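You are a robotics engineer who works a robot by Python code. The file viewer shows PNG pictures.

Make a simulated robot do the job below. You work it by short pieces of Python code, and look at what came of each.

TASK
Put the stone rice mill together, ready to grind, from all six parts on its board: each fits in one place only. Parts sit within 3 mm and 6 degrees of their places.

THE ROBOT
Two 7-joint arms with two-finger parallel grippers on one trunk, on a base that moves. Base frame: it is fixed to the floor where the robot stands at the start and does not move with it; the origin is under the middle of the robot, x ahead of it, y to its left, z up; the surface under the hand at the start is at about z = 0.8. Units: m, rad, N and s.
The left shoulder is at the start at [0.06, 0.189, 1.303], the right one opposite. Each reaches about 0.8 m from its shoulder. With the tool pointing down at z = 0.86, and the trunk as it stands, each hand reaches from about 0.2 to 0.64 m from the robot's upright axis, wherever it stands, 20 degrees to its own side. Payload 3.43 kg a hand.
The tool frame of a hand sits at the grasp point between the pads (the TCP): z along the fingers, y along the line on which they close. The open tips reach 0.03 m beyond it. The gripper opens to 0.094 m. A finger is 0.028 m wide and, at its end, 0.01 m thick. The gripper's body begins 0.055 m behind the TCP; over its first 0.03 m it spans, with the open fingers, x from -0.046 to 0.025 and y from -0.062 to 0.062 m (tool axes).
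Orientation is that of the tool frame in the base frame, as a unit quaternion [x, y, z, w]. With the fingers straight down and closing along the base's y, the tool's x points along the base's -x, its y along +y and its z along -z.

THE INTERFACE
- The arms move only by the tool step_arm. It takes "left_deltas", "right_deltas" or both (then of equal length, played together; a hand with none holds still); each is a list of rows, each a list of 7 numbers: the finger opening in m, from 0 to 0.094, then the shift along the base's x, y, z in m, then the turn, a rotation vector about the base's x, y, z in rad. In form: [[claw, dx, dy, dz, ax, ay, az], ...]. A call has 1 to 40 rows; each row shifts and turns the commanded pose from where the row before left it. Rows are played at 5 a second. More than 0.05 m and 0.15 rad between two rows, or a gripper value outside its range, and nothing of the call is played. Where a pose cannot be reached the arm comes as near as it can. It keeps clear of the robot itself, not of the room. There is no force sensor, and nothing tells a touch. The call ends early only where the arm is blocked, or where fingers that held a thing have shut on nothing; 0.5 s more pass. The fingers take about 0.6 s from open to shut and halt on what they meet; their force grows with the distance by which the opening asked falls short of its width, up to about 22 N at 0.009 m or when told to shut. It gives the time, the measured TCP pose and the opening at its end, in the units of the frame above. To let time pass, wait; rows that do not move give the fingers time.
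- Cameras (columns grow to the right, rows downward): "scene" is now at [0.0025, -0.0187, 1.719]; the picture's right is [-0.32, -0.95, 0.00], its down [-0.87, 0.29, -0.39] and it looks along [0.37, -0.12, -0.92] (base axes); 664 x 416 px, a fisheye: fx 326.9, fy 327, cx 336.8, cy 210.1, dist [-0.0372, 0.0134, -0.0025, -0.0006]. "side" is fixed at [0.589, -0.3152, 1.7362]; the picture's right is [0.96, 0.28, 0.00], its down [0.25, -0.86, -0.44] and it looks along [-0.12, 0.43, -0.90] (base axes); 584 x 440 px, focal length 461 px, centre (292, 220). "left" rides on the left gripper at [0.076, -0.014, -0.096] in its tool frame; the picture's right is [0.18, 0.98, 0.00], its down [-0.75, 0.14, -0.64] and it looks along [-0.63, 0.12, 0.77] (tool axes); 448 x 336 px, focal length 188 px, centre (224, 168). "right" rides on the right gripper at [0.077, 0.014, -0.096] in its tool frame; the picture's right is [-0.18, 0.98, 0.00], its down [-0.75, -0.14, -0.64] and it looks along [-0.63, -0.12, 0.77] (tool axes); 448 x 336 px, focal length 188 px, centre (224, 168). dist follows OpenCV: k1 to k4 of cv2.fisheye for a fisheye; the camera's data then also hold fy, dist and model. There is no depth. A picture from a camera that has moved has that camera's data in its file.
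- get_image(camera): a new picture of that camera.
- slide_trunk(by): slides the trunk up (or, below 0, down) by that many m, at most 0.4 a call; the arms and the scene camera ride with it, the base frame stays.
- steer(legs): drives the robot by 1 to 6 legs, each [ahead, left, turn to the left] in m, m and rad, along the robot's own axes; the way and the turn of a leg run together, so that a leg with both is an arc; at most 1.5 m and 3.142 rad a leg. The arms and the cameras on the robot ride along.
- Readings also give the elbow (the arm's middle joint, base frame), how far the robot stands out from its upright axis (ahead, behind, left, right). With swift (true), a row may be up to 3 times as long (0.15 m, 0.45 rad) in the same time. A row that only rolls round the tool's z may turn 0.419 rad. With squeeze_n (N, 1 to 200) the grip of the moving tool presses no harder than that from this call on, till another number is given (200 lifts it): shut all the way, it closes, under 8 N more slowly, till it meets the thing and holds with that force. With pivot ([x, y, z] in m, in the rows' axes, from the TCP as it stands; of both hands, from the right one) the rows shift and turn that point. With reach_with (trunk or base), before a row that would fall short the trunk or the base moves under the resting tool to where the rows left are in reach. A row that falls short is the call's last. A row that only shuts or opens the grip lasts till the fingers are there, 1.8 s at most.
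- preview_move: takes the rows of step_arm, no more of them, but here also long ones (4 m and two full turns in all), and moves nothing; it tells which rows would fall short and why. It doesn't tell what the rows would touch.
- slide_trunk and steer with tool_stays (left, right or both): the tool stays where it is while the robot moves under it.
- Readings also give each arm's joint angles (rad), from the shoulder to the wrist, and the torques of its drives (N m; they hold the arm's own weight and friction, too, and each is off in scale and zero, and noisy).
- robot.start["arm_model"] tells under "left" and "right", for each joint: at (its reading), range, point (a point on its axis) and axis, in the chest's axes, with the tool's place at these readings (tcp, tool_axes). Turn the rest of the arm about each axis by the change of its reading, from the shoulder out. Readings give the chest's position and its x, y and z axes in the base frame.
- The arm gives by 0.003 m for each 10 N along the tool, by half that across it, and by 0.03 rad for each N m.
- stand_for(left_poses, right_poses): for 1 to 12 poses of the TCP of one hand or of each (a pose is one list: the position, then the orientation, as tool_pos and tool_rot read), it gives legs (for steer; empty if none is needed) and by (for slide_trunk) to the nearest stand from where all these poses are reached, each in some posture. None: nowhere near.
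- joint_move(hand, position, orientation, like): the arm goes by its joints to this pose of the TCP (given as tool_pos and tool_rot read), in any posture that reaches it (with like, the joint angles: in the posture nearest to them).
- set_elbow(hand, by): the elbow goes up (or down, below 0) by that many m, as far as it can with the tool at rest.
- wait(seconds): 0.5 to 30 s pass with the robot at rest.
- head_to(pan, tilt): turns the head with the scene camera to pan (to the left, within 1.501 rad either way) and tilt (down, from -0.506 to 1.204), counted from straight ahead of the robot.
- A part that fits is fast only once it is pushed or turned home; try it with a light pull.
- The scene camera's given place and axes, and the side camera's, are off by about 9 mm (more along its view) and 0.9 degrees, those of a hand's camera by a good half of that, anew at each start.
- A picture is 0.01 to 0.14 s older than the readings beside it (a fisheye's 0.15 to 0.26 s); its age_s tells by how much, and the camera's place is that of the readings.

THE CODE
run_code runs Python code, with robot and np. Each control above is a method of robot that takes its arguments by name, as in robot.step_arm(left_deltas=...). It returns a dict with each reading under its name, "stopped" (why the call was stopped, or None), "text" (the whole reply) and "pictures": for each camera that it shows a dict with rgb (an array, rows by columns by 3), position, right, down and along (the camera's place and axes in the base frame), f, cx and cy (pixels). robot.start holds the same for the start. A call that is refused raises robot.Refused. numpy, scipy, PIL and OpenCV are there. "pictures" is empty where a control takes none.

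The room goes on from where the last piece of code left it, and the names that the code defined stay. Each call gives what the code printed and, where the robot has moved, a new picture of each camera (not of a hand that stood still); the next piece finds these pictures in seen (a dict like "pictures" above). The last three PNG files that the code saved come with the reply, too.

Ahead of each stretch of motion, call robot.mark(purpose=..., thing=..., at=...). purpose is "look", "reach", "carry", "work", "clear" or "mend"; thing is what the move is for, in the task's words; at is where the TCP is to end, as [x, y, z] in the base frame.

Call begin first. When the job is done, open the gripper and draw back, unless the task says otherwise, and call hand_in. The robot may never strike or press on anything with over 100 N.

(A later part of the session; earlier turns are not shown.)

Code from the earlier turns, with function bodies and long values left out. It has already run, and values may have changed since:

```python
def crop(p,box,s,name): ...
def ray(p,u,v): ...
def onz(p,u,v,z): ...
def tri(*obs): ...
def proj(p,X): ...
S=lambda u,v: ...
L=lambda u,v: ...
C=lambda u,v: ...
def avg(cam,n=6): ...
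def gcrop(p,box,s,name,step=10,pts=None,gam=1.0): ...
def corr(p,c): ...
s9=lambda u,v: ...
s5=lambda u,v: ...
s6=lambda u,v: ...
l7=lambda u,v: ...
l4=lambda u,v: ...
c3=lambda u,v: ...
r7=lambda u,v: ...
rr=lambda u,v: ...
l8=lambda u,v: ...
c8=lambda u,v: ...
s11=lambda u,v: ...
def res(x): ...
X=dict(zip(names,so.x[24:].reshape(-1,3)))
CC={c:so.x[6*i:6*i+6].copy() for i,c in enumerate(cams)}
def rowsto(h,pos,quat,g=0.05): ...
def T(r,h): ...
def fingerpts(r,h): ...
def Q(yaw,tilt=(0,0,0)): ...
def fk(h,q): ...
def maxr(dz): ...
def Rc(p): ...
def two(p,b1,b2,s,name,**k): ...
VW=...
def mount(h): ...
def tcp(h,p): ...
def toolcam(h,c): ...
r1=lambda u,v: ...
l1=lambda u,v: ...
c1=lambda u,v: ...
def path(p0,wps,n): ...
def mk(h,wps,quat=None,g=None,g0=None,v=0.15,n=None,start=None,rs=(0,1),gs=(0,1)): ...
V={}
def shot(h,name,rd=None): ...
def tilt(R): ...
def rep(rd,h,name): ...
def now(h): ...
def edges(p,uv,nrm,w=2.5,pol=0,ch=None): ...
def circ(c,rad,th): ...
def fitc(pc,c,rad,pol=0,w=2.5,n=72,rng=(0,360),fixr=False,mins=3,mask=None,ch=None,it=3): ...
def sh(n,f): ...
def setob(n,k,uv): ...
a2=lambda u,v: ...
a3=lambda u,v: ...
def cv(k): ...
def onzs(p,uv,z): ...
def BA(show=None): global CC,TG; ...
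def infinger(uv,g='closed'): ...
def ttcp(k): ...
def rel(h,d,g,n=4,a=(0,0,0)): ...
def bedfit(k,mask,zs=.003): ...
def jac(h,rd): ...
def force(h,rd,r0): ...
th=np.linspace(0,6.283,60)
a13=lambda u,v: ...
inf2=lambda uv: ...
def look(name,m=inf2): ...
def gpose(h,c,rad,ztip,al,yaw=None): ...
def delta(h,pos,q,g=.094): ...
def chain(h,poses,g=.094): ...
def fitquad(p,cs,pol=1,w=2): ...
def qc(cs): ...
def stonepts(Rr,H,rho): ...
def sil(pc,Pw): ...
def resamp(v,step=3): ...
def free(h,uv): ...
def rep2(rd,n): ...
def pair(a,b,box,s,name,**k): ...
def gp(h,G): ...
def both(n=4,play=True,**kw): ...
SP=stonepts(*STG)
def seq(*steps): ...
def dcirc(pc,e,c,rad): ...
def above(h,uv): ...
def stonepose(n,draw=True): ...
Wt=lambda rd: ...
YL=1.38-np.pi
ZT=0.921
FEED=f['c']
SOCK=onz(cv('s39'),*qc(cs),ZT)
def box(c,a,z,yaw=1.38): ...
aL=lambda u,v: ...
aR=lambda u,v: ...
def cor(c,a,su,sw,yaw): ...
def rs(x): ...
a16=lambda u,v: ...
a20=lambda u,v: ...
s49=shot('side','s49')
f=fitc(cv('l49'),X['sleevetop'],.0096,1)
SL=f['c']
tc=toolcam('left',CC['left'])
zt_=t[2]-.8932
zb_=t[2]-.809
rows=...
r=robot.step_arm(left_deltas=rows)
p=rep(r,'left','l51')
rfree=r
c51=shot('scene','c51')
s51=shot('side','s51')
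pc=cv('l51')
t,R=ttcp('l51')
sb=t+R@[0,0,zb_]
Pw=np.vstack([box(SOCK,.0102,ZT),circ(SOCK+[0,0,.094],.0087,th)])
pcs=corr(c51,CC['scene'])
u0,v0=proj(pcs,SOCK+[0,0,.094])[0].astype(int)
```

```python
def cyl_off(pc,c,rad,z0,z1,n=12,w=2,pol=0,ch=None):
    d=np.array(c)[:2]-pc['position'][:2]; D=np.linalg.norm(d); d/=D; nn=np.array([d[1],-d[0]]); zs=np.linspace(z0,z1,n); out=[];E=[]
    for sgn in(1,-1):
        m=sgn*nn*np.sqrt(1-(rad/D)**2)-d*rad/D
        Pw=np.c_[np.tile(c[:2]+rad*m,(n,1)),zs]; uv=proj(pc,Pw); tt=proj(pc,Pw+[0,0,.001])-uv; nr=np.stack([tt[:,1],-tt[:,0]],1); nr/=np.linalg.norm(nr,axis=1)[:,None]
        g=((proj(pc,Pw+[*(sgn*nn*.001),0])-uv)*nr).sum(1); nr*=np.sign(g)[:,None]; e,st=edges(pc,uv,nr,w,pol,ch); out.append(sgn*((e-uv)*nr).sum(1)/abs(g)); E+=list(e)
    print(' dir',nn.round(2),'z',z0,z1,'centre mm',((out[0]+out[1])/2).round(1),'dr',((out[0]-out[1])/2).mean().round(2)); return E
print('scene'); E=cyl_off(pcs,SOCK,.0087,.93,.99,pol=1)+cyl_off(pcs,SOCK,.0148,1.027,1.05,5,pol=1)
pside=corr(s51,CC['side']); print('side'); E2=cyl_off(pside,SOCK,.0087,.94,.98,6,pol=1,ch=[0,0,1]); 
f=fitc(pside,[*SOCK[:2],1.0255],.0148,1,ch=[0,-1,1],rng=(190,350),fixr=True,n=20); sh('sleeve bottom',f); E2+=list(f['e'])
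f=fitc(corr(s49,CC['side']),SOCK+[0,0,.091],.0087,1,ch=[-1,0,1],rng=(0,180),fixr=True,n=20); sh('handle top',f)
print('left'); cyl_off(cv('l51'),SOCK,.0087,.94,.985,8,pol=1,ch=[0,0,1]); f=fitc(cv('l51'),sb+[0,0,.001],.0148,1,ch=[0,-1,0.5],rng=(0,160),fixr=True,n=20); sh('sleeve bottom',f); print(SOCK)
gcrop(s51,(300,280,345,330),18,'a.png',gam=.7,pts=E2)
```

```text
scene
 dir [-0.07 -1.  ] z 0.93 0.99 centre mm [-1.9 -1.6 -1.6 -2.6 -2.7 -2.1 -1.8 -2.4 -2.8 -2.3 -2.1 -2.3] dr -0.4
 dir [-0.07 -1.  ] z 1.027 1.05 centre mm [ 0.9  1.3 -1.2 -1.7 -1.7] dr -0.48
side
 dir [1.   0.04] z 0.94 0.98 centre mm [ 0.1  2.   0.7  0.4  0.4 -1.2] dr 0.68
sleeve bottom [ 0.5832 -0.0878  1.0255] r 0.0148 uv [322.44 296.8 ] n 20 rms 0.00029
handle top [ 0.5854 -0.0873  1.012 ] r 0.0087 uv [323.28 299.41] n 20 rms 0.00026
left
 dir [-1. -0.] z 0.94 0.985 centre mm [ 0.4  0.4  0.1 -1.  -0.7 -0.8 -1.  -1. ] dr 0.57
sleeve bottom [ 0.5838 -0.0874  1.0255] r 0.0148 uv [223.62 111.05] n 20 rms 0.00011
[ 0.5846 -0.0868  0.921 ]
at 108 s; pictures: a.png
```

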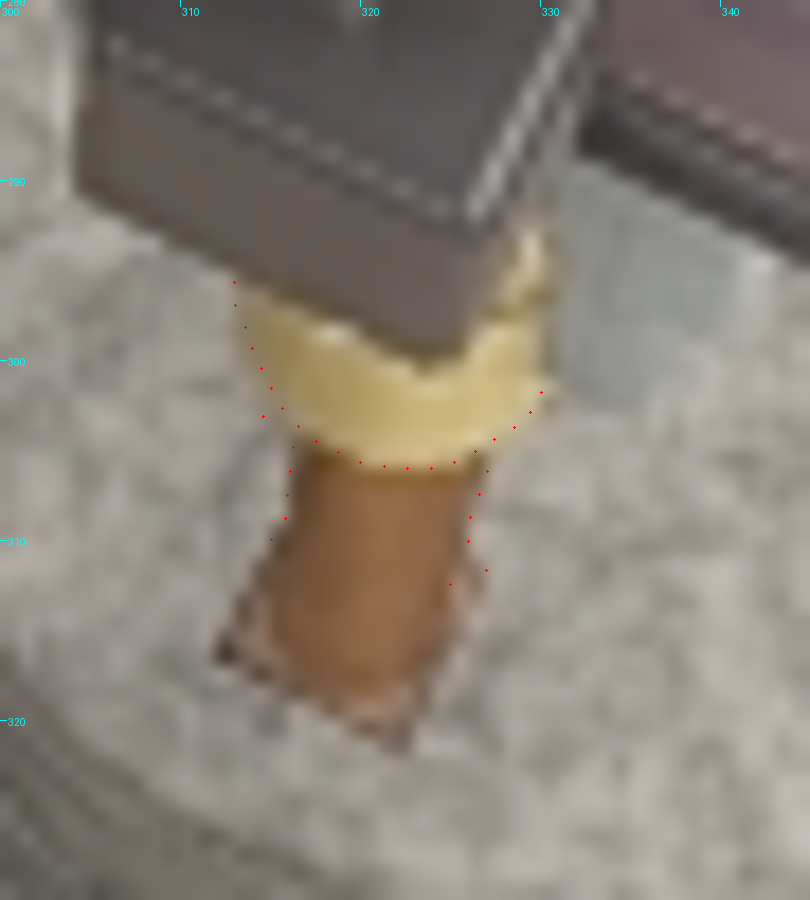

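```python
r=robot.step_arm(left_deltas=[[0,.0012,.0005,-.002,0,0,0],[0,.0007,.0002,-.003,0,0,0]]+[[0,0,0,-.0035,0,0,0]]*4); p=rep(r,'left','l52'); F=force('left',r,rfree); print(F)
if F[2]>-3.5:
    r=robot.step_arm(left_deltas=rel('left',[-.0004,0,-.078],0,8)); p=rep(r,'left','l53'); F=force('left',r,rfree); print(F); rfree=r
    if F[2]>-3.5:
        r=robot.step_arm(left_deltas=rel('left',[0,0,-.010],0,3)); p=rep(r,'left','l54'); print(force('left',r,rfree))
shot('right','r54'); gcrop(p,(170,80,280,215),7,'a.png',gam=.8); gcrop(V['r54'],(215,175,285,230),12,'b.png',gam=.7,pts=proj(cv('r39'),circ(SOCK,.0148,th)))
```

```text
l52 left stopped None t 109.8 tcp [ 0.5871 -0.087   1.0779] read [0.5867, -0.0863, 1.0781] tilt,yaw (array([-0.0029,  0.0013]), np.float64(-1.7614812246313787)) gap 0.0296 
   q [-0.375, 0.836, 0.258, 1.169, 0.0, 0.88, -1.29] tau [-1.92, -16.25, -9.68, -4.63, -0.13, 0.04, 0.15] trunk [-0.853, 0.137]
[ 0.2  0.1 -0.2]
l53 left stopped None t 111.9 tcp [ 0.5859 -0.0868  0.998 ] read [0.5852, -0.0861, 1.0003] tilt,yaw (array([-0.0018, -0.0004]), np.float64(-1.7598395052616174)) gap 0.0296 
   q [-0.377, 0.984, 0.302, 1.105, 0.0, 0.75, -1.29] tau [-1.37, -16.74, -9.56, -4.24, -0.19, 0.02, 0.12] trunk [-0.853, 0.137]
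[0.5 0.9 0.1]
l54 left stopped None t 112.7 tcp [ 0.586  -0.0863  0.9914] read [0.585, -0.0861, 0.9917] tilt,yaw (array([-0.0038,  0.0011]), np.float64(-1.761063956573488)) gap 0.0296 
   q [-0.375, 1.007, 0.304, 1.093, 0.0, 0.742, -1.29] tau [-1.95, -15.18, -8.92, -4.03, -0.21, -0.1, 0.15] trunk [-0.853, 0.137]
[ 0.3 -0.9 -3. ]
at 113 s; pictures: scene, left, side, a.png, b.png
```

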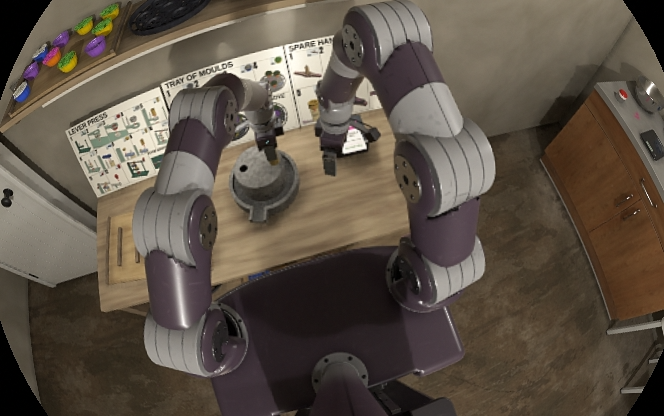

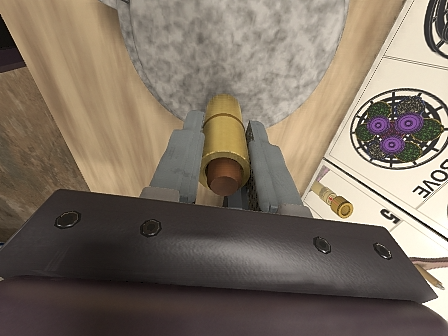

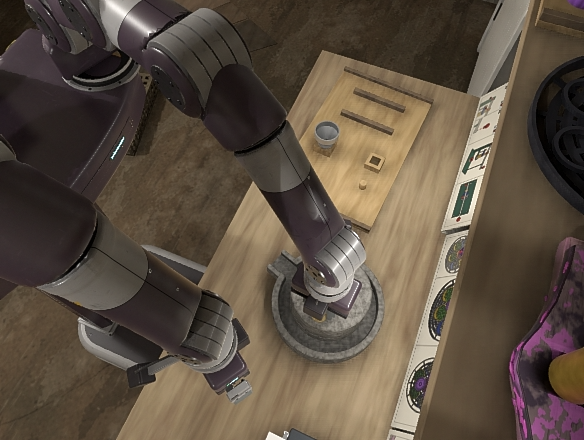

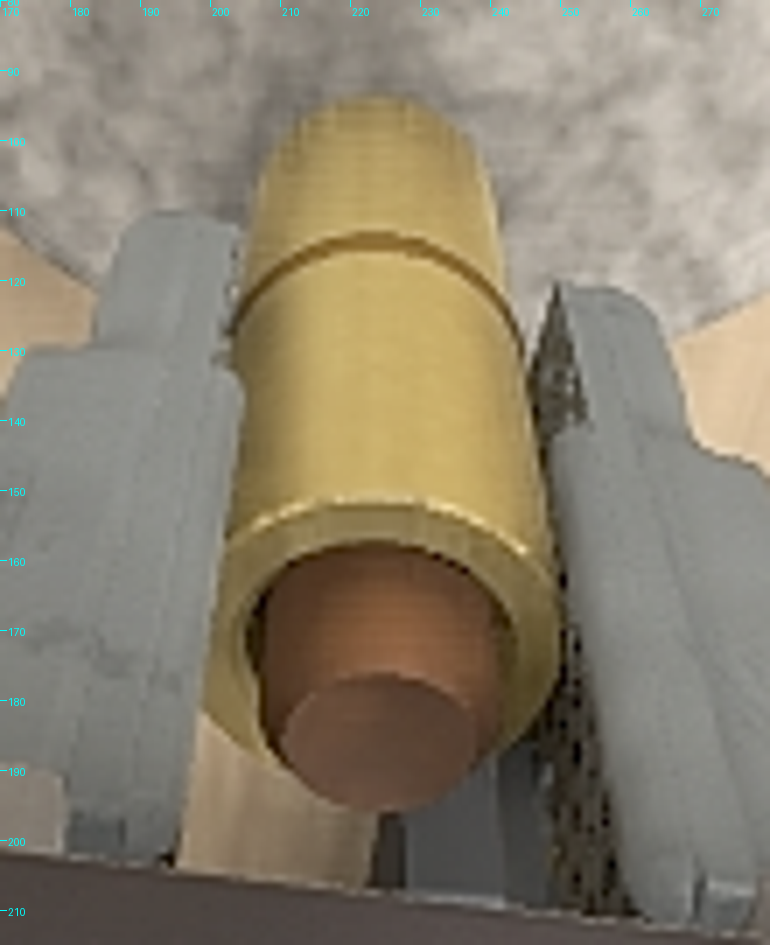

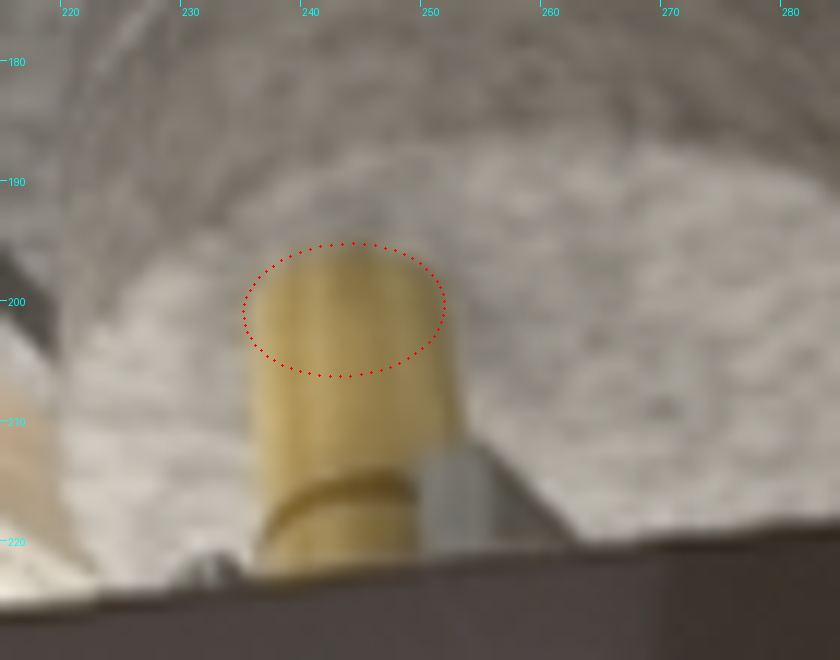

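```python
robot.mark(purpose="clear",thing="brass grip sleeve",at=[0.585,-0.0865,0.99])
r=robot.step_arm(left_deltas=[[0.06,0,0,0,0,0,0]]); rep(r,'left','l55')
HP=np.array([0.490,0.3447,0.8765])
robot.mark(purpose="reach",thing="hopper of the rice mill",at=[0.490,0.3447,0.8885])
rows=mk('left',[[0.5875,-0.075,1.005],[0.593,-0.035,1.018],[0.55,0.16,0.99],[0.495,0.325,0.95],[HP[0],HP[1],0.925]],Q(YL),g=.082,g0=.06,v=0.145)
r=robot.step_arm(left_deltas=rows); p=rep(r,'left','l56'); VW['l56']=('left',p); s56=shot('side','s56')
f=fitc(cv('l56'),HP,.0262,1); sh('hopper',f); HP=f['c']
gcrop(p,(150,50,400,210),5,'a.png',gam=.7,pts=f['e'])
gcrop(V['l40'],(0,40,130,170),7,'b.png',gam=.7,pts=proj(cv('l40'),np.vstack([circ(HP,.0285,th),circ(HP-[0,0,.015],.0285,th),circ([*HP[:2],.835],.018,th)])))
f=fitc(corr(s56,CC['side']),FEED,.0123,1); sh('feed',f); FEED=f['c']
```

```text
l55 left stopped None t 113.3 tcp [ 0.5868 -0.0872  0.9894] read [0.5851, -0.0865, 0.9905] tilt,yaw (array([ 0.0044, -0.0023]), np.float64(-1.761317275067848)) gap 0.0602 
   q [-0.377, 1.002, 0.311, 1.1, -0.002, 0.724, -1.288] tau [-2.01, -16.66, -9.42, -4.19, -0.13, 0.02, 0.14] trunk [-0.853, 0.137]
l56 left stopped None t 117.9 tcp [0.4888 0.3452 0.9261] read [0.4881, 0.345, 0.9259] tilt,yaw (array([-0.0008,  0.0018]), np.float64(-1.762206285489315)) gap 0.0813 
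   q [0.614, 0.894, 0.501, 1.421, -0.007, 0.325, -2.274] tau [-2.26, -14.64, -7.52, -2.57, -0.14, 0.05, 0.15] trunk [-0.853, 0.137]
hopper [0.4891 0.3449 0.8765] r 0.0264 uv [223.69 122.35] n 72 rms 0.00011
feed [0.6024 0.0052 0.921 ] r 0.01219 uv [341.32 270.21] n 72 rms 0.00026
at 118 s; pictures: scene, left, side, a.png, b.png
```

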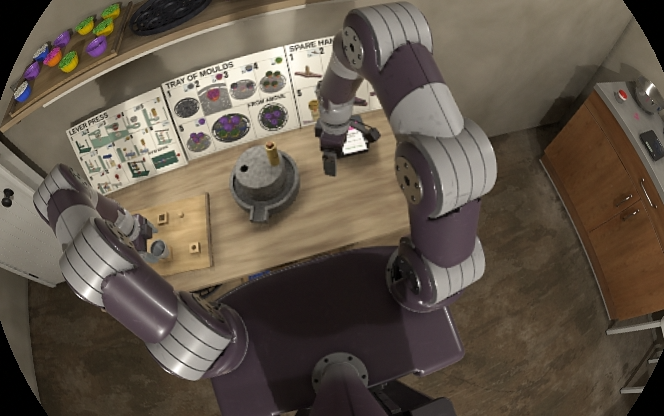

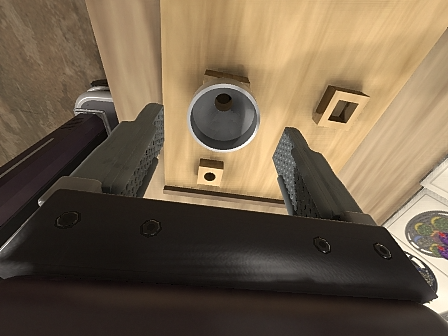

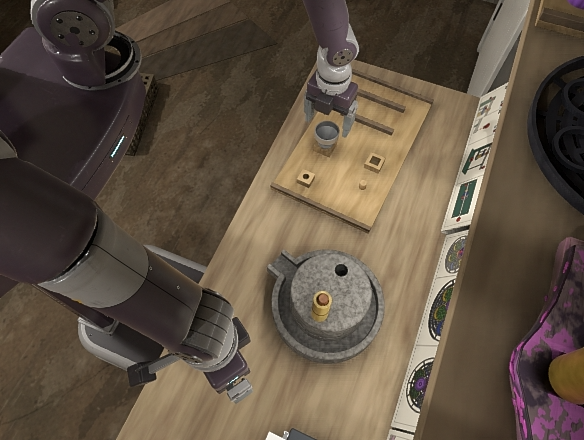

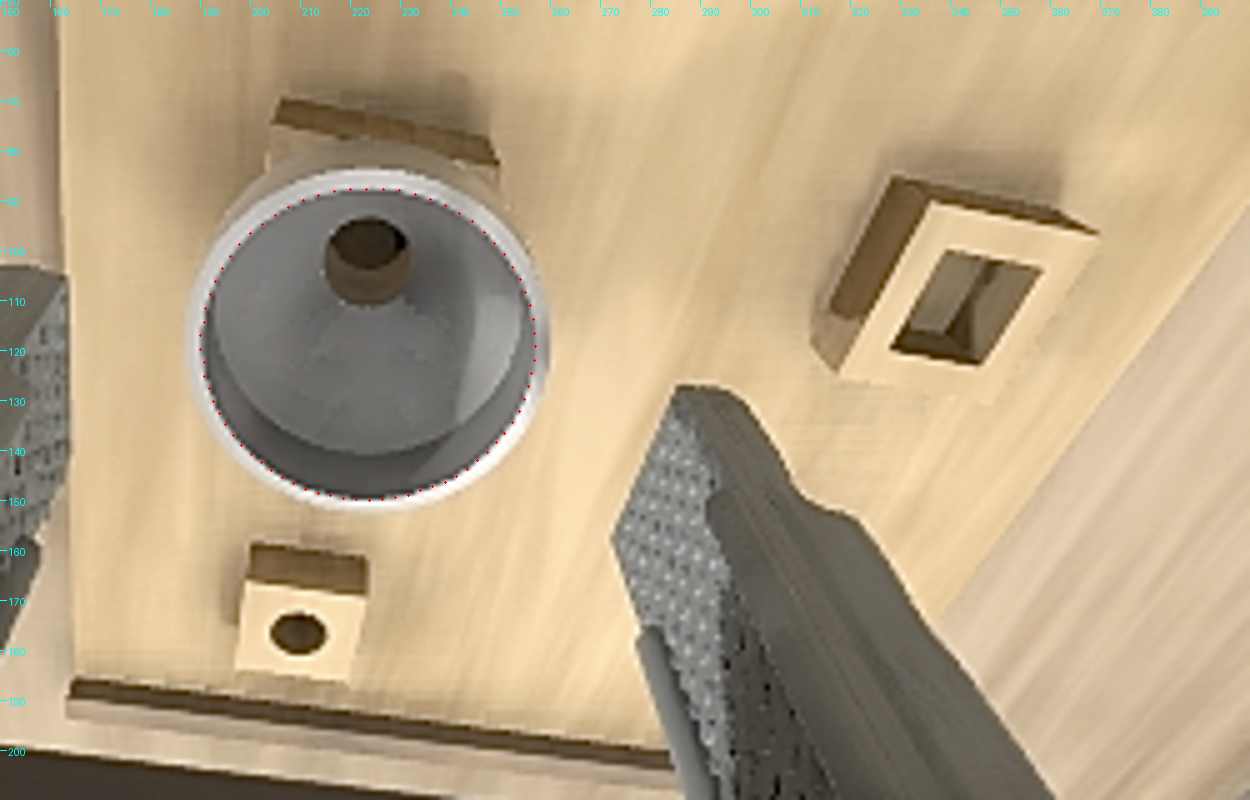

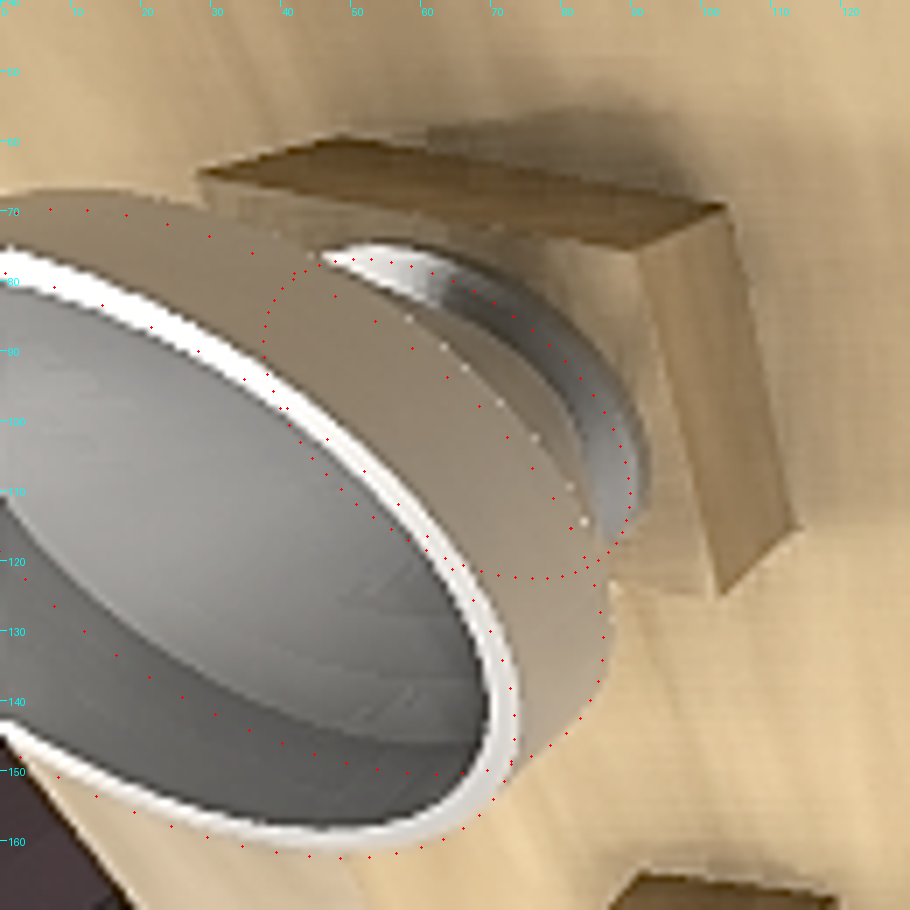

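```python
t,R=ttcp('l56')
rows=rel('left',np.array([HP[0],HP[1],.8885])-t,.076,4)+[[0,0,0,0,0,0,0]]
r=robot.step_arm(left_deltas=rows); p=rep(r,'left','l57')
tc['rgb']=p['rgb']; f=fitc(tc,[0,0,.012],.0263,1,w=3,mask=lambda uv:abs(uv[:,0]-224)<36); sh('in hand',f)
if 0.054<r['left_finger_gap']<0.061 and np.linalg.norm(f['c'][:2])<.003:
    robot.mark(purpose="carry",thing="hopper into the runner stone's feed hole",at=[float(FEED[0]),float(FEED[1]),0.977])
    t,R,_=now('left')
    rows=mk('left',[t+[0,0,.025],t+[0,0,.04],[0.51,0.29,0.99],[0.575,0.09,1.04],[FEED[0],FEED[1],1.035]],None,g=0,v=0.14)
    r=robot.step_arm(left_deltas=rows); p=rep(r,'left','l58'); VW['l58']=('left',p); rfree=r; s58=shot('side','s58'); c58=shot('scene','c58')
    tc['rgb']=p['rgb']; f=fitc(tc,[0,0,.012],.0263,1,w=3,mask=lambda uv:abs(uv[:,0]-224)<36); sh('in hand',f); hop_t=f['c']
    gcrop(p,(165,60,285,200),7,'a.png',gam=.7,pts=np.vstack([f['e'],proj(cv('l58'),circ(FEED,.0123,th)),proj(tc,circ([*hop_t[:2],.052],.008,th))]))
    gcrop(s58,(300,220,390,320),9,'b.png',gam=.7)
    gcrop(V['l57'],(165,60,285,200),7,'c.png',gam=.7)
```

```text
l57 left stopped None t 120.5 tcp [0.4891 0.3445 0.8869] read [0.4884, 0.3448, 0.8886] tilt,yaw (array([-0.0045,  0.0064]), np.float64(-1.7620794827955781)) gap 0.0571 
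   q [0.611, 1.009, 0.506, 1.339, -0.023, 0.288, -2.257] tau [-2.33, -14.45, -7.73, -2.78, -0.14, 0.11, 0.2] trunk [-0.853, 0.137]
in hand [-0.0005  0.0001  0.012 ] r 0.02673 uv [223.38 149.14] n 47 rms 0.00011
l58 left stopped None t 124.5 tcp [0.6027 0.0044 1.0362] read [0.603, 0.0052, 1.0356] tilt,yaw (array([-0.0008,  0.007 ]), np.float64(-1.7637445475149884)) gap 0.0571 
   q [-0.194, 0.852, 0.309, 1.246, -0.009, 0.738, -1.466] tau [-2.08, -15.38, -9.89, -4.71, -0.17, 0.11, 0.12] trunk [-0.853, 0.137]
in hand [-0.0006  0.0001  0.012 ] r 0.02675 uv [223.34 149.19] n 47 rms 0.00012
at 125 s; pictures: scene, left, side, a.png, b.png, c.png
```

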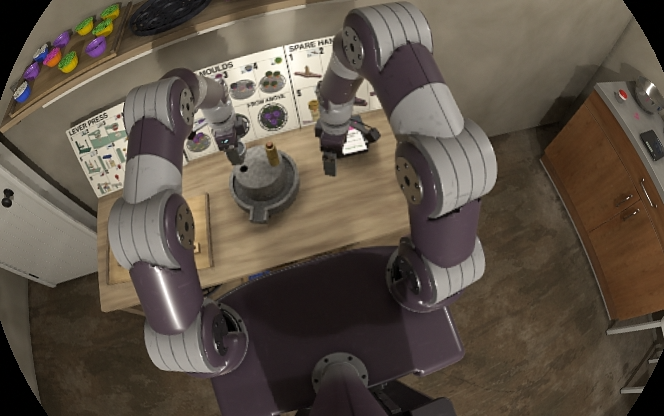

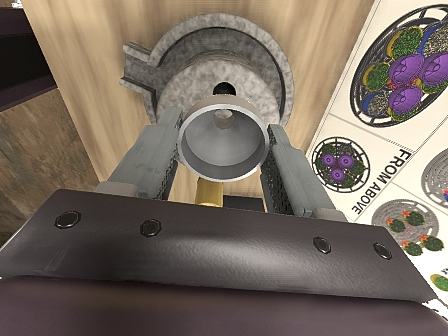

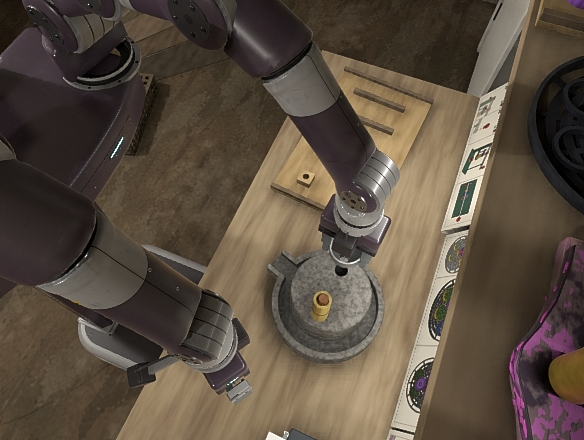

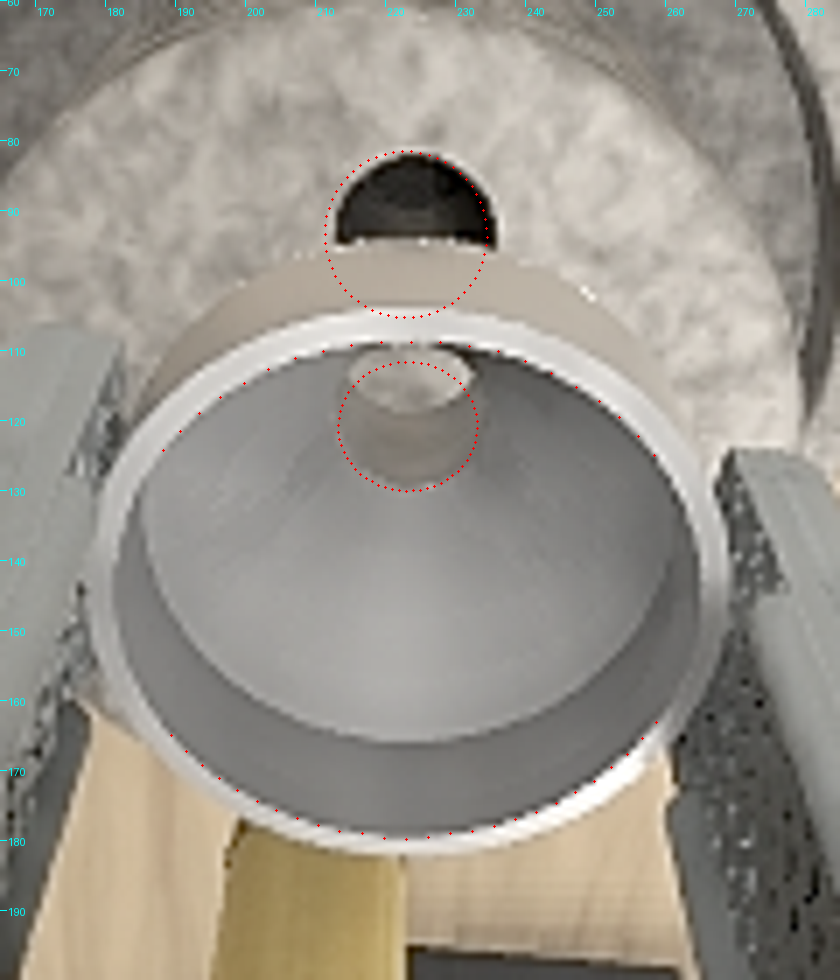

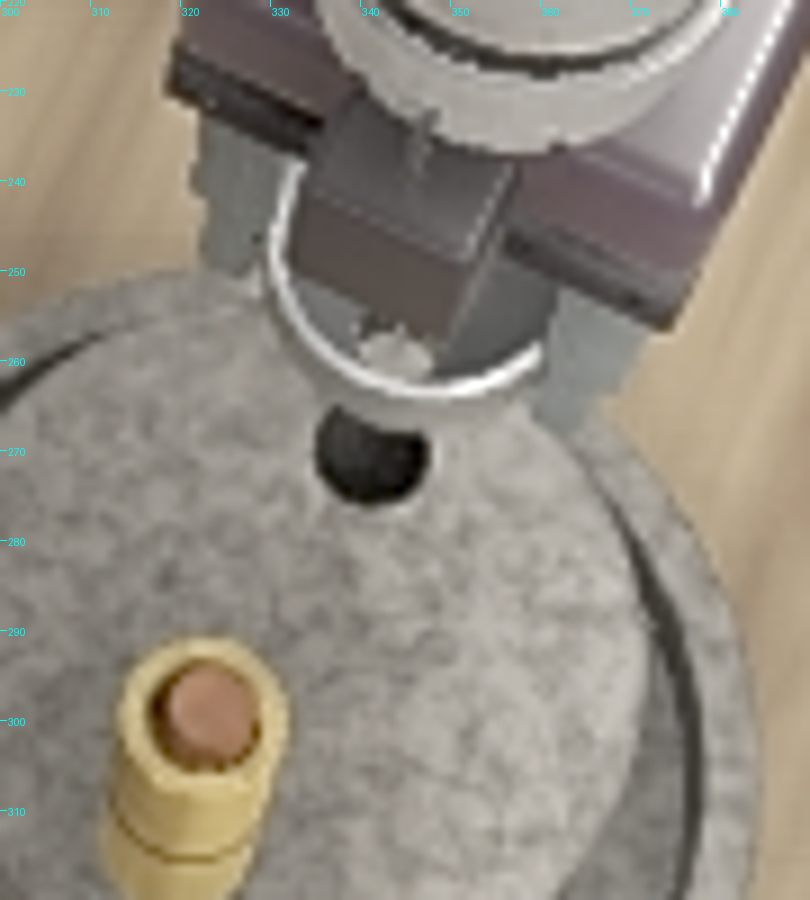

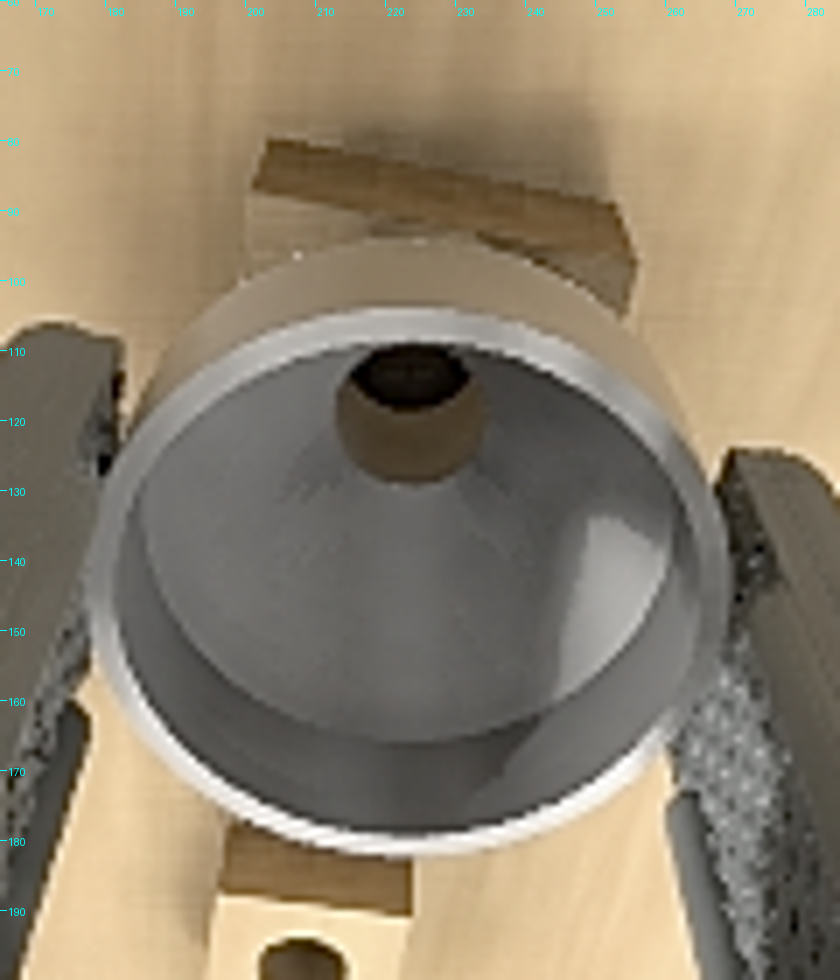

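```python
f=fitc(cv('l58'),FEED,.0123,1,mask=lambda uv:uv[:,1]<92,fixr=True); sh('feed',f); t,R=ttcp('l58')
rim=t+R@[.0003,0,.0107]; print(rim); d=f['c']-rim; print(d)
fs=fitc(corr(s58,CC['side']),rim,.0264,1,rng=(200,320),fixr=True,w=1.5,n=20); sh('rim from side',fs); print(FEED-fs['c'])
assert np.abs(d[:2]).max()<.003
r=robot.step_arm(left_deltas=rel('left',[d[0],d[1],-.031],0,4)+[[0,0,0,-.0035,0,0,0]]*4); p=rep(r,'left','l59'); F=force('left',r,rfree); print(F)
if F[2]>-3:
    r=robot.step_arm(left_deltas=rel('left',[0,0,-.016],0,4)); p=rep(r,'left','l60'); print(force('left',r,rfree))
s=shot('side','s60'); gcrop(p,(165,60,285,200),7,'a.png',gam=.7); gcrop(s,(300,220,390,320),9,'b.png',gam=.7)
```

```text
feed [0.6038 0.0048 0.921 ] r 0.0123 uv [224.33  94.41] n 31 rms 0.00014
[0.6028 0.0047 1.0255]
[ 0.001   0.     -0.1045]
rim from side [0.6012 0.0057 1.0255] r 0.0264 uv [347.25 247.92] n 20 rms 0.00015
[ 0.0012 -0.0005 -0.1045]
l59 left stopped None t 126.6 tcp [0.602  0.0049 0.9898] read [0.6038, 0.006, 0.9913] tilt,yaw (array([-0.0043,  0.0061]), np.float64(-1.7632922110035123)) gap 0.0571 
   q [-0.19, 0.955, 0.328, 1.189, -0.007, 0.672, -1.471] tau [-1.71, -15.55, -9.33, -3.93, -0.23, 0.01, 0.15] trunk [-0.853, 0.137]
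[ 0.3  0.6 -0.8]
l60 left stopped None t 127.6 tcp [0.6037 0.0051 0.9758] read [0.6037, 0.0067, 0.9767] tilt,yaw (array([-0.0034,  0.0052]), np.float64(-1.7632934412745238)) gap 0.0571 
   q [-0.192, 0.993, 0.33, 1.164, -0.007, 0.658, -1.47] tau [-1.71, -15.11, -8.92, -3.99, -0.15, -0.11, 0.13] trunk [-0.853, 0.137]
[ 0.8  0.2 -2.2]
at 128 s; pictures: scene, left, side, a.png, b.png
```

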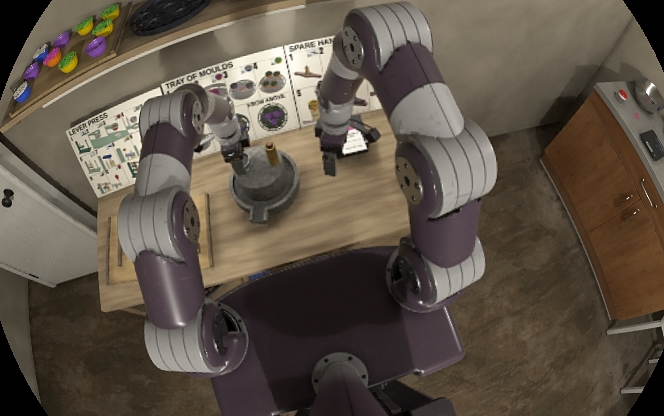

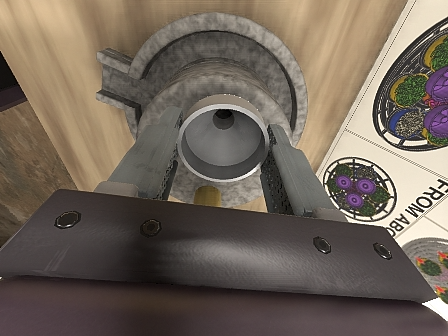

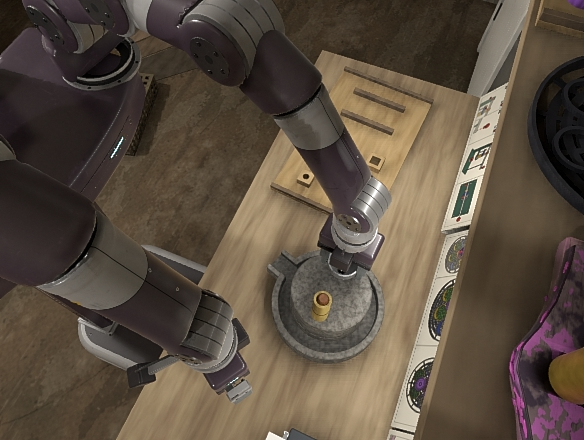

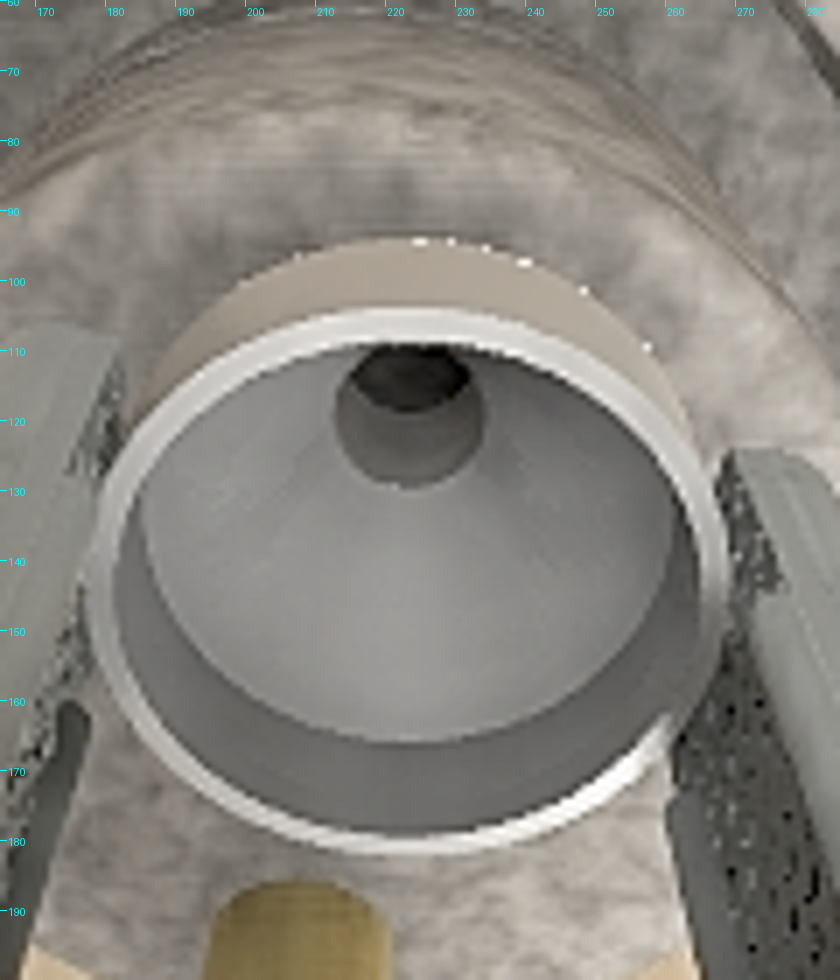

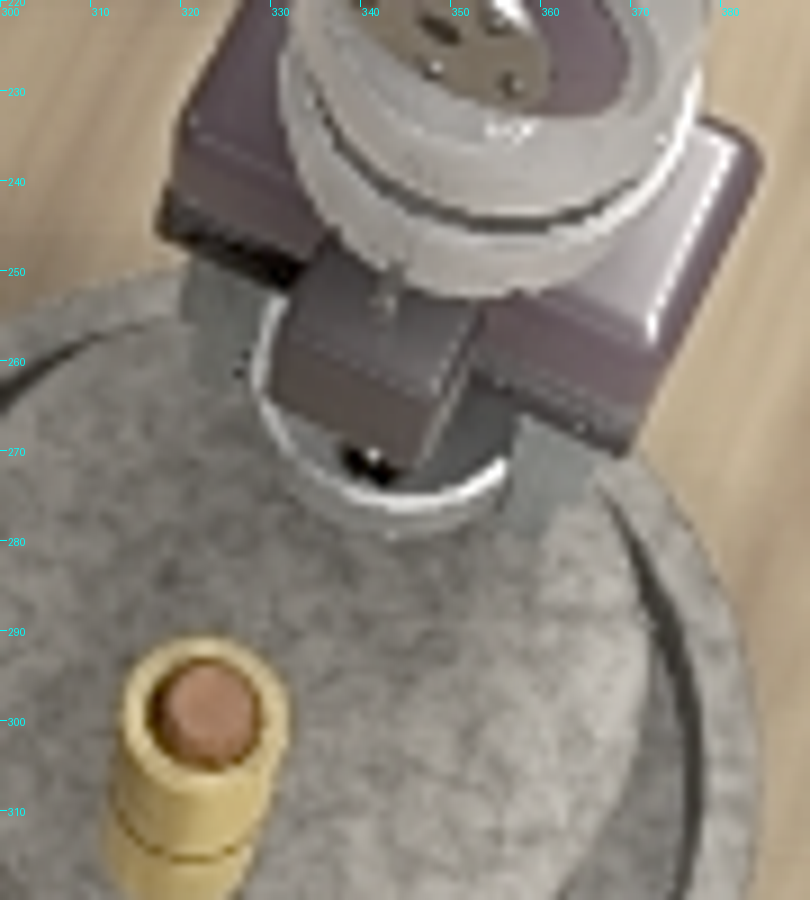

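```python
robot.mark(purpose="work",thing="press the hopper home",at=[0.6035,0.005,0.975])
r=robot.step_arm(left_deltas=rel('left',[0,0,-.0035],0,2)); p=rep(r,'left','l61'); F=force('left',r,rfree); print(F)
if F[2]<-6:
    robot.mark(purpose="clear",thing="hopper",at=[0.50,0.19,1.09])
    r=robot.step_arm(left_deltas=[[0.06,0,0,.003,0,0,0],[0.086,0,0,0,0,0,0]]); p=rep(r,'left','l62')
    rows=mk('left',[[0.6035,0.010,1.01],[0.585,0.06,1.06],[0.50,0.19,1.09]],Q(-1.15),g=.094,g0=.086,v=0.13,rs=(.25,1))
    r=robot.step_arm(left_deltas=rows); p=rep(r,'left','l63')
    s=shot('side','s63'); shot('right','r63'); c63=shot('scene','c63')
    Pw=np.vstack([circ(FEED+[0,0,.0445],.0264,th),circ(SOCK+[0,0,.084],.0148,th)])
    gcrop(s,(265,220,395,370),7,'a.png',gam=.8,pts=np.vstack([proj(corr(s,CC['side']),Pw),resamp(sil(corr(s,CC['side']),SP+X['hole']+[0,0,.0635])[0])[0]]))
    gcrop(p,(150,100,290,215),7,'b.png',gam=.8); gcrop(c63,(215,125,315,235),8,'c.png',gam=.8)
```

```text
l61 left stopped None t 128.1 tcp [0.6039 0.0059 0.976 ] read [0.6035, 0.0072, 0.9765] tilt,yaw (array([-0.0002,  0.0051]), np.float64(-1.7624101126618885)) gap 0.0571 
   q [-0.19, 0.993, 0.332, 1.164, -0.007, 0.653, -1.471] tau [-3.6, -11.02, -6.44, -2.8, 0.18, -0.01, 0.17] trunk [-0.853, 0.137]
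[-0.4 -3.  -9.7]
l62 left stopped None t 128.9 tcp [0.6023 0.0056 0.9742] read [0.603, 0.0044, 0.9737] tilt,yaw (array([-0.0007,  0.0031]), np.float64(-1.7642058853814107)) gap 0.0862 
   q [-0.192, 0.99, 0.335, 1.169, -0.009, 0.648, -1.468] tau [-2.13, -15.33, -9.55, -4.35, -0.15, 0.09, 0.15] trunk [-0.853, 0.137]
l63 left stopped None t 131.9 tcp [0.5011 0.1906 1.0903] read [0.5014, 0.1911, 1.0905] tilt,yaw (array([-0.0026, -0.0018]), np.float64(-1.1544205801093803)) gap 0.0923 
   q [0.227, 0.368, 0.482, 1.754, 0.005, 0.539, -1.288] tau [-2.13, -10.77, -8.44, -3.69, -0.2, 0.05, 0.22] trunk [-0.853, 0.137]
at 132 s; pictures: scene, left, side, a.png, b.png, c.png
```

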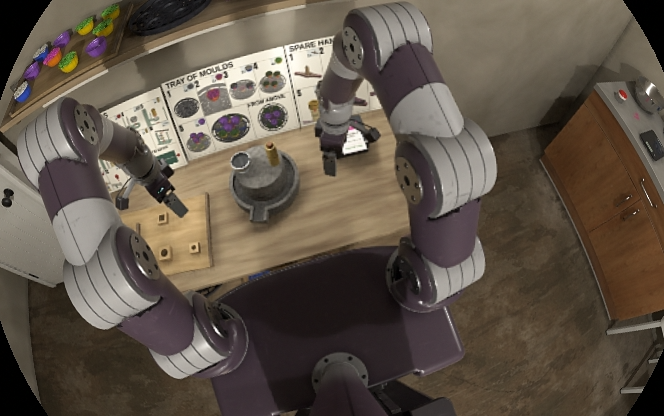

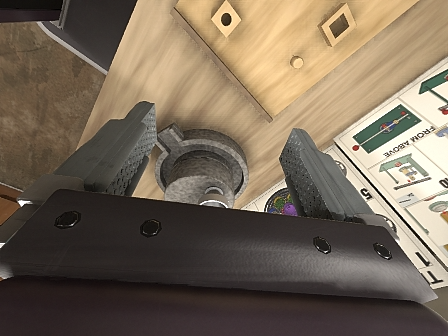

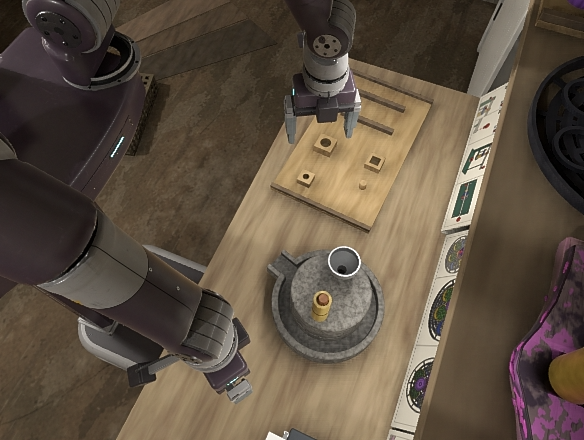

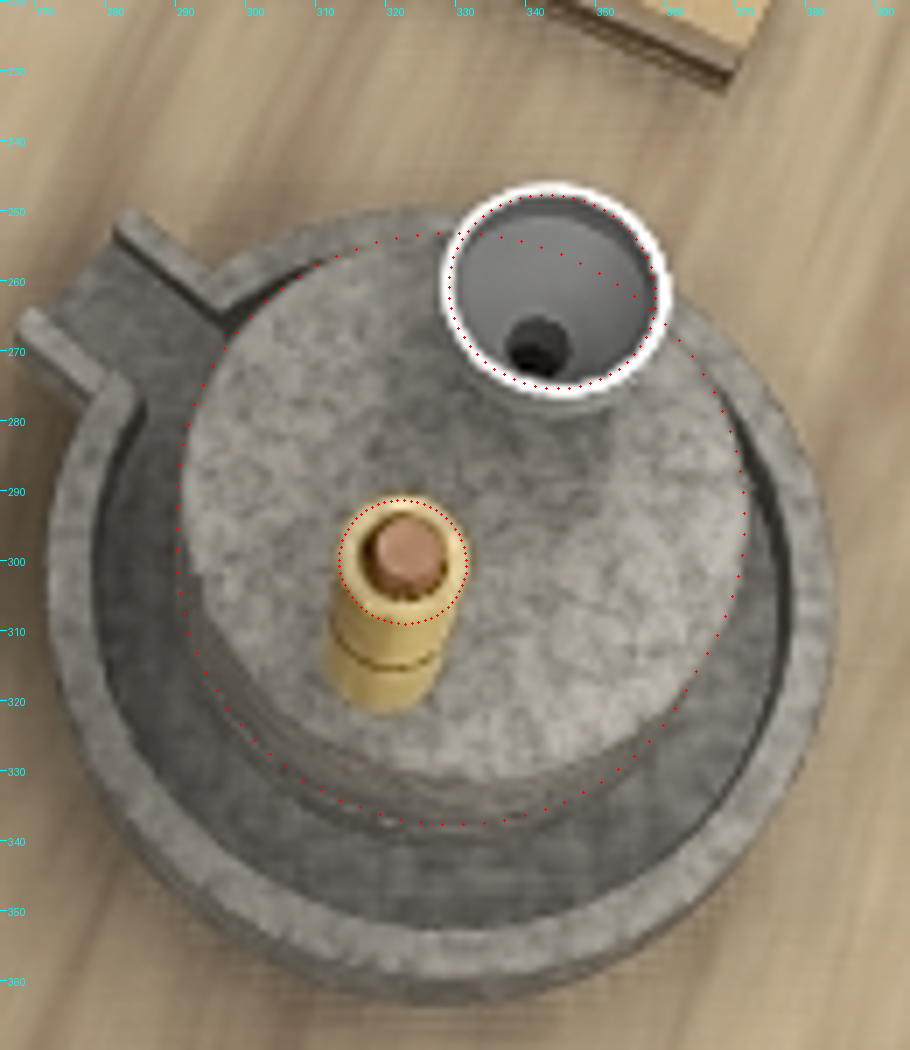

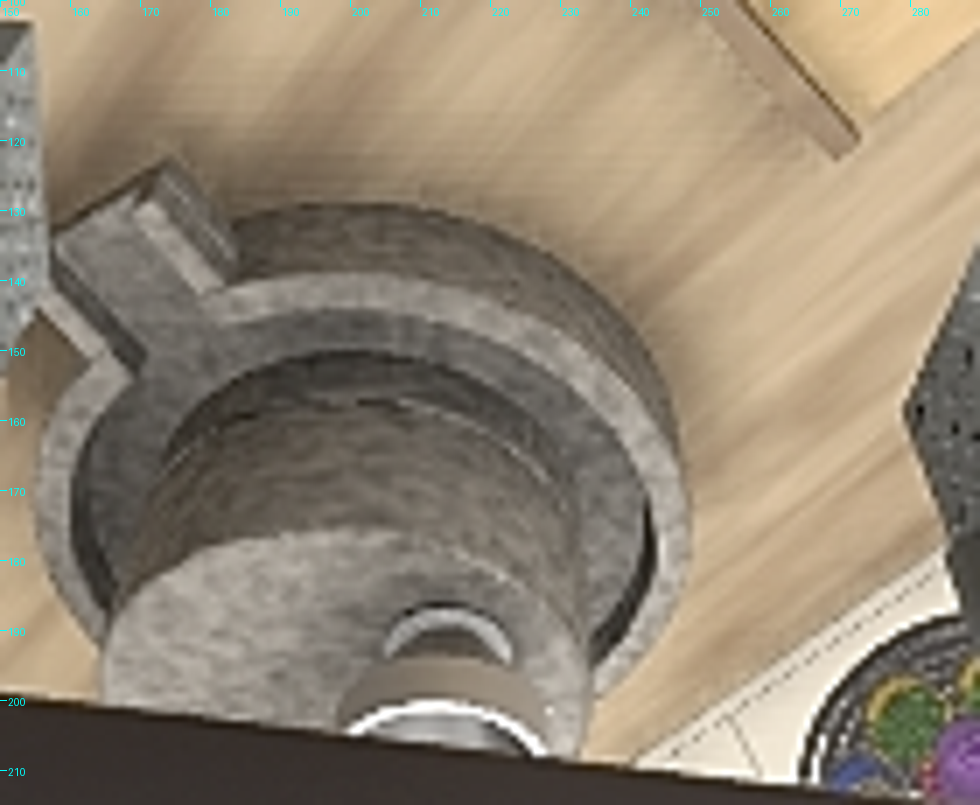

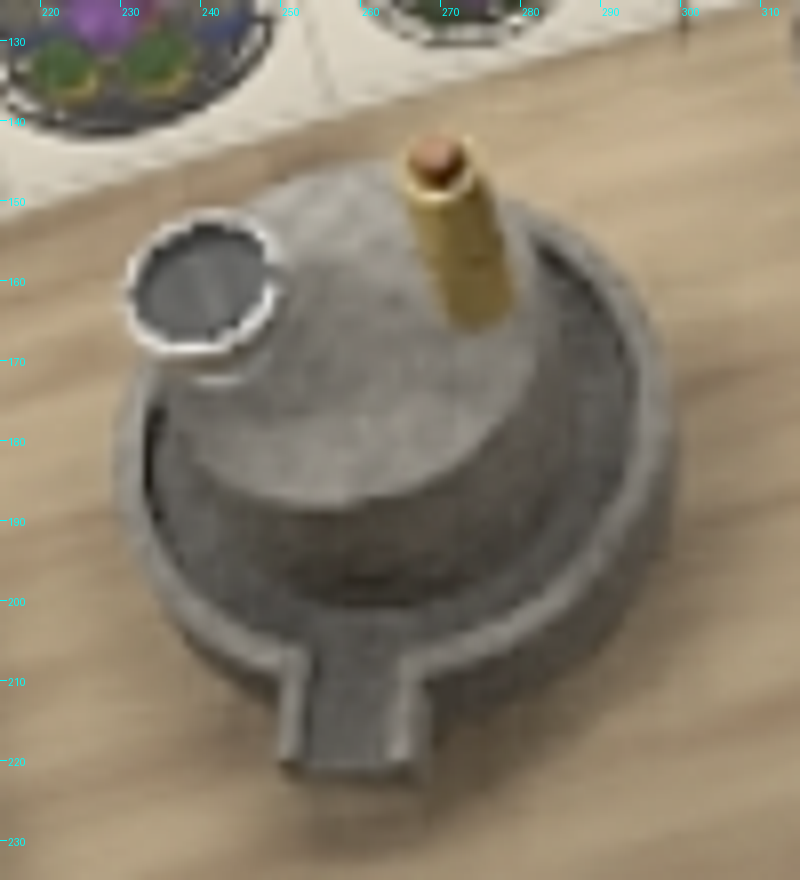

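```python
print('holder top corner',tri((cv('l40'),635/7,40+250/7),(cv('l56'),150+500/5,50+166/5),(corr(V['l57'],CC['left']),165+637/7,60+264/7)))
pc=corr(V['l63'],CC['left']); f1=fitc(corr(V['s63'],CC['side']),FEED+[0,0,.0445],.0264,1); sh('rim',f1); print(FEED)
pcs=corr(c63,CC['scene']); gcrop(V['l63'],(185,170,245,215),15,'a.png',gam=.8,pts=proj(pc,np.vstack([circ(FEED,.018,th),circ(FEED+[0,0,.0445],.0264,th)])))
```

```text
holder top corner (array([0.5141, 0.3613, 0.829 ]), [0.0007, 0.0003, 0.0005])
rim [0.603  0.0061 0.9655] r 0.02606 uv [344.34 261.18] n 72 rms 0.00025
[0.6024 0.0052 0.921 ]
at 132 s; pictures: a.png
```

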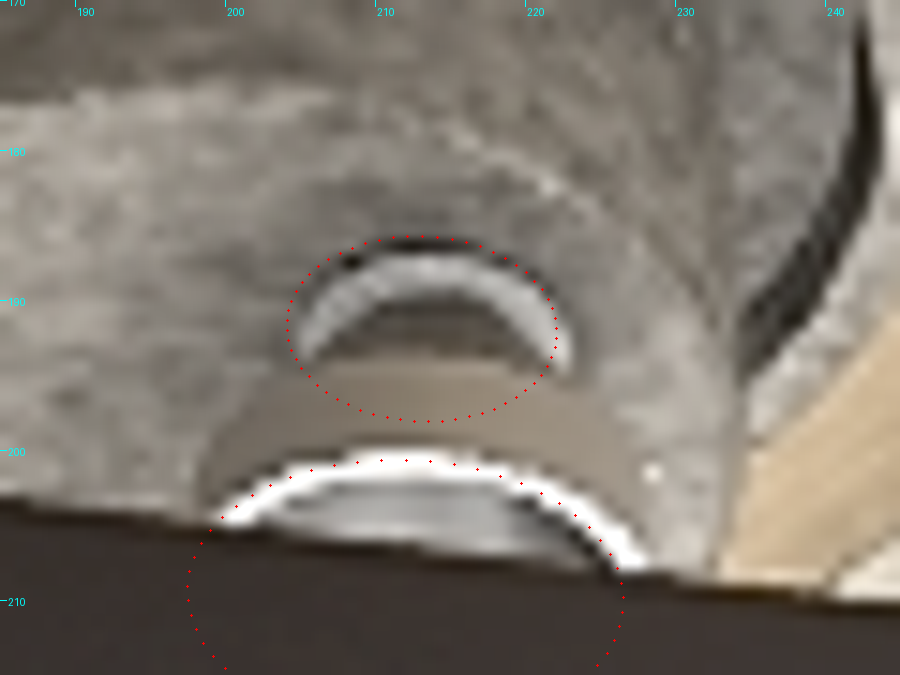

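Request:
hand_in()

```text
Handed in.
```

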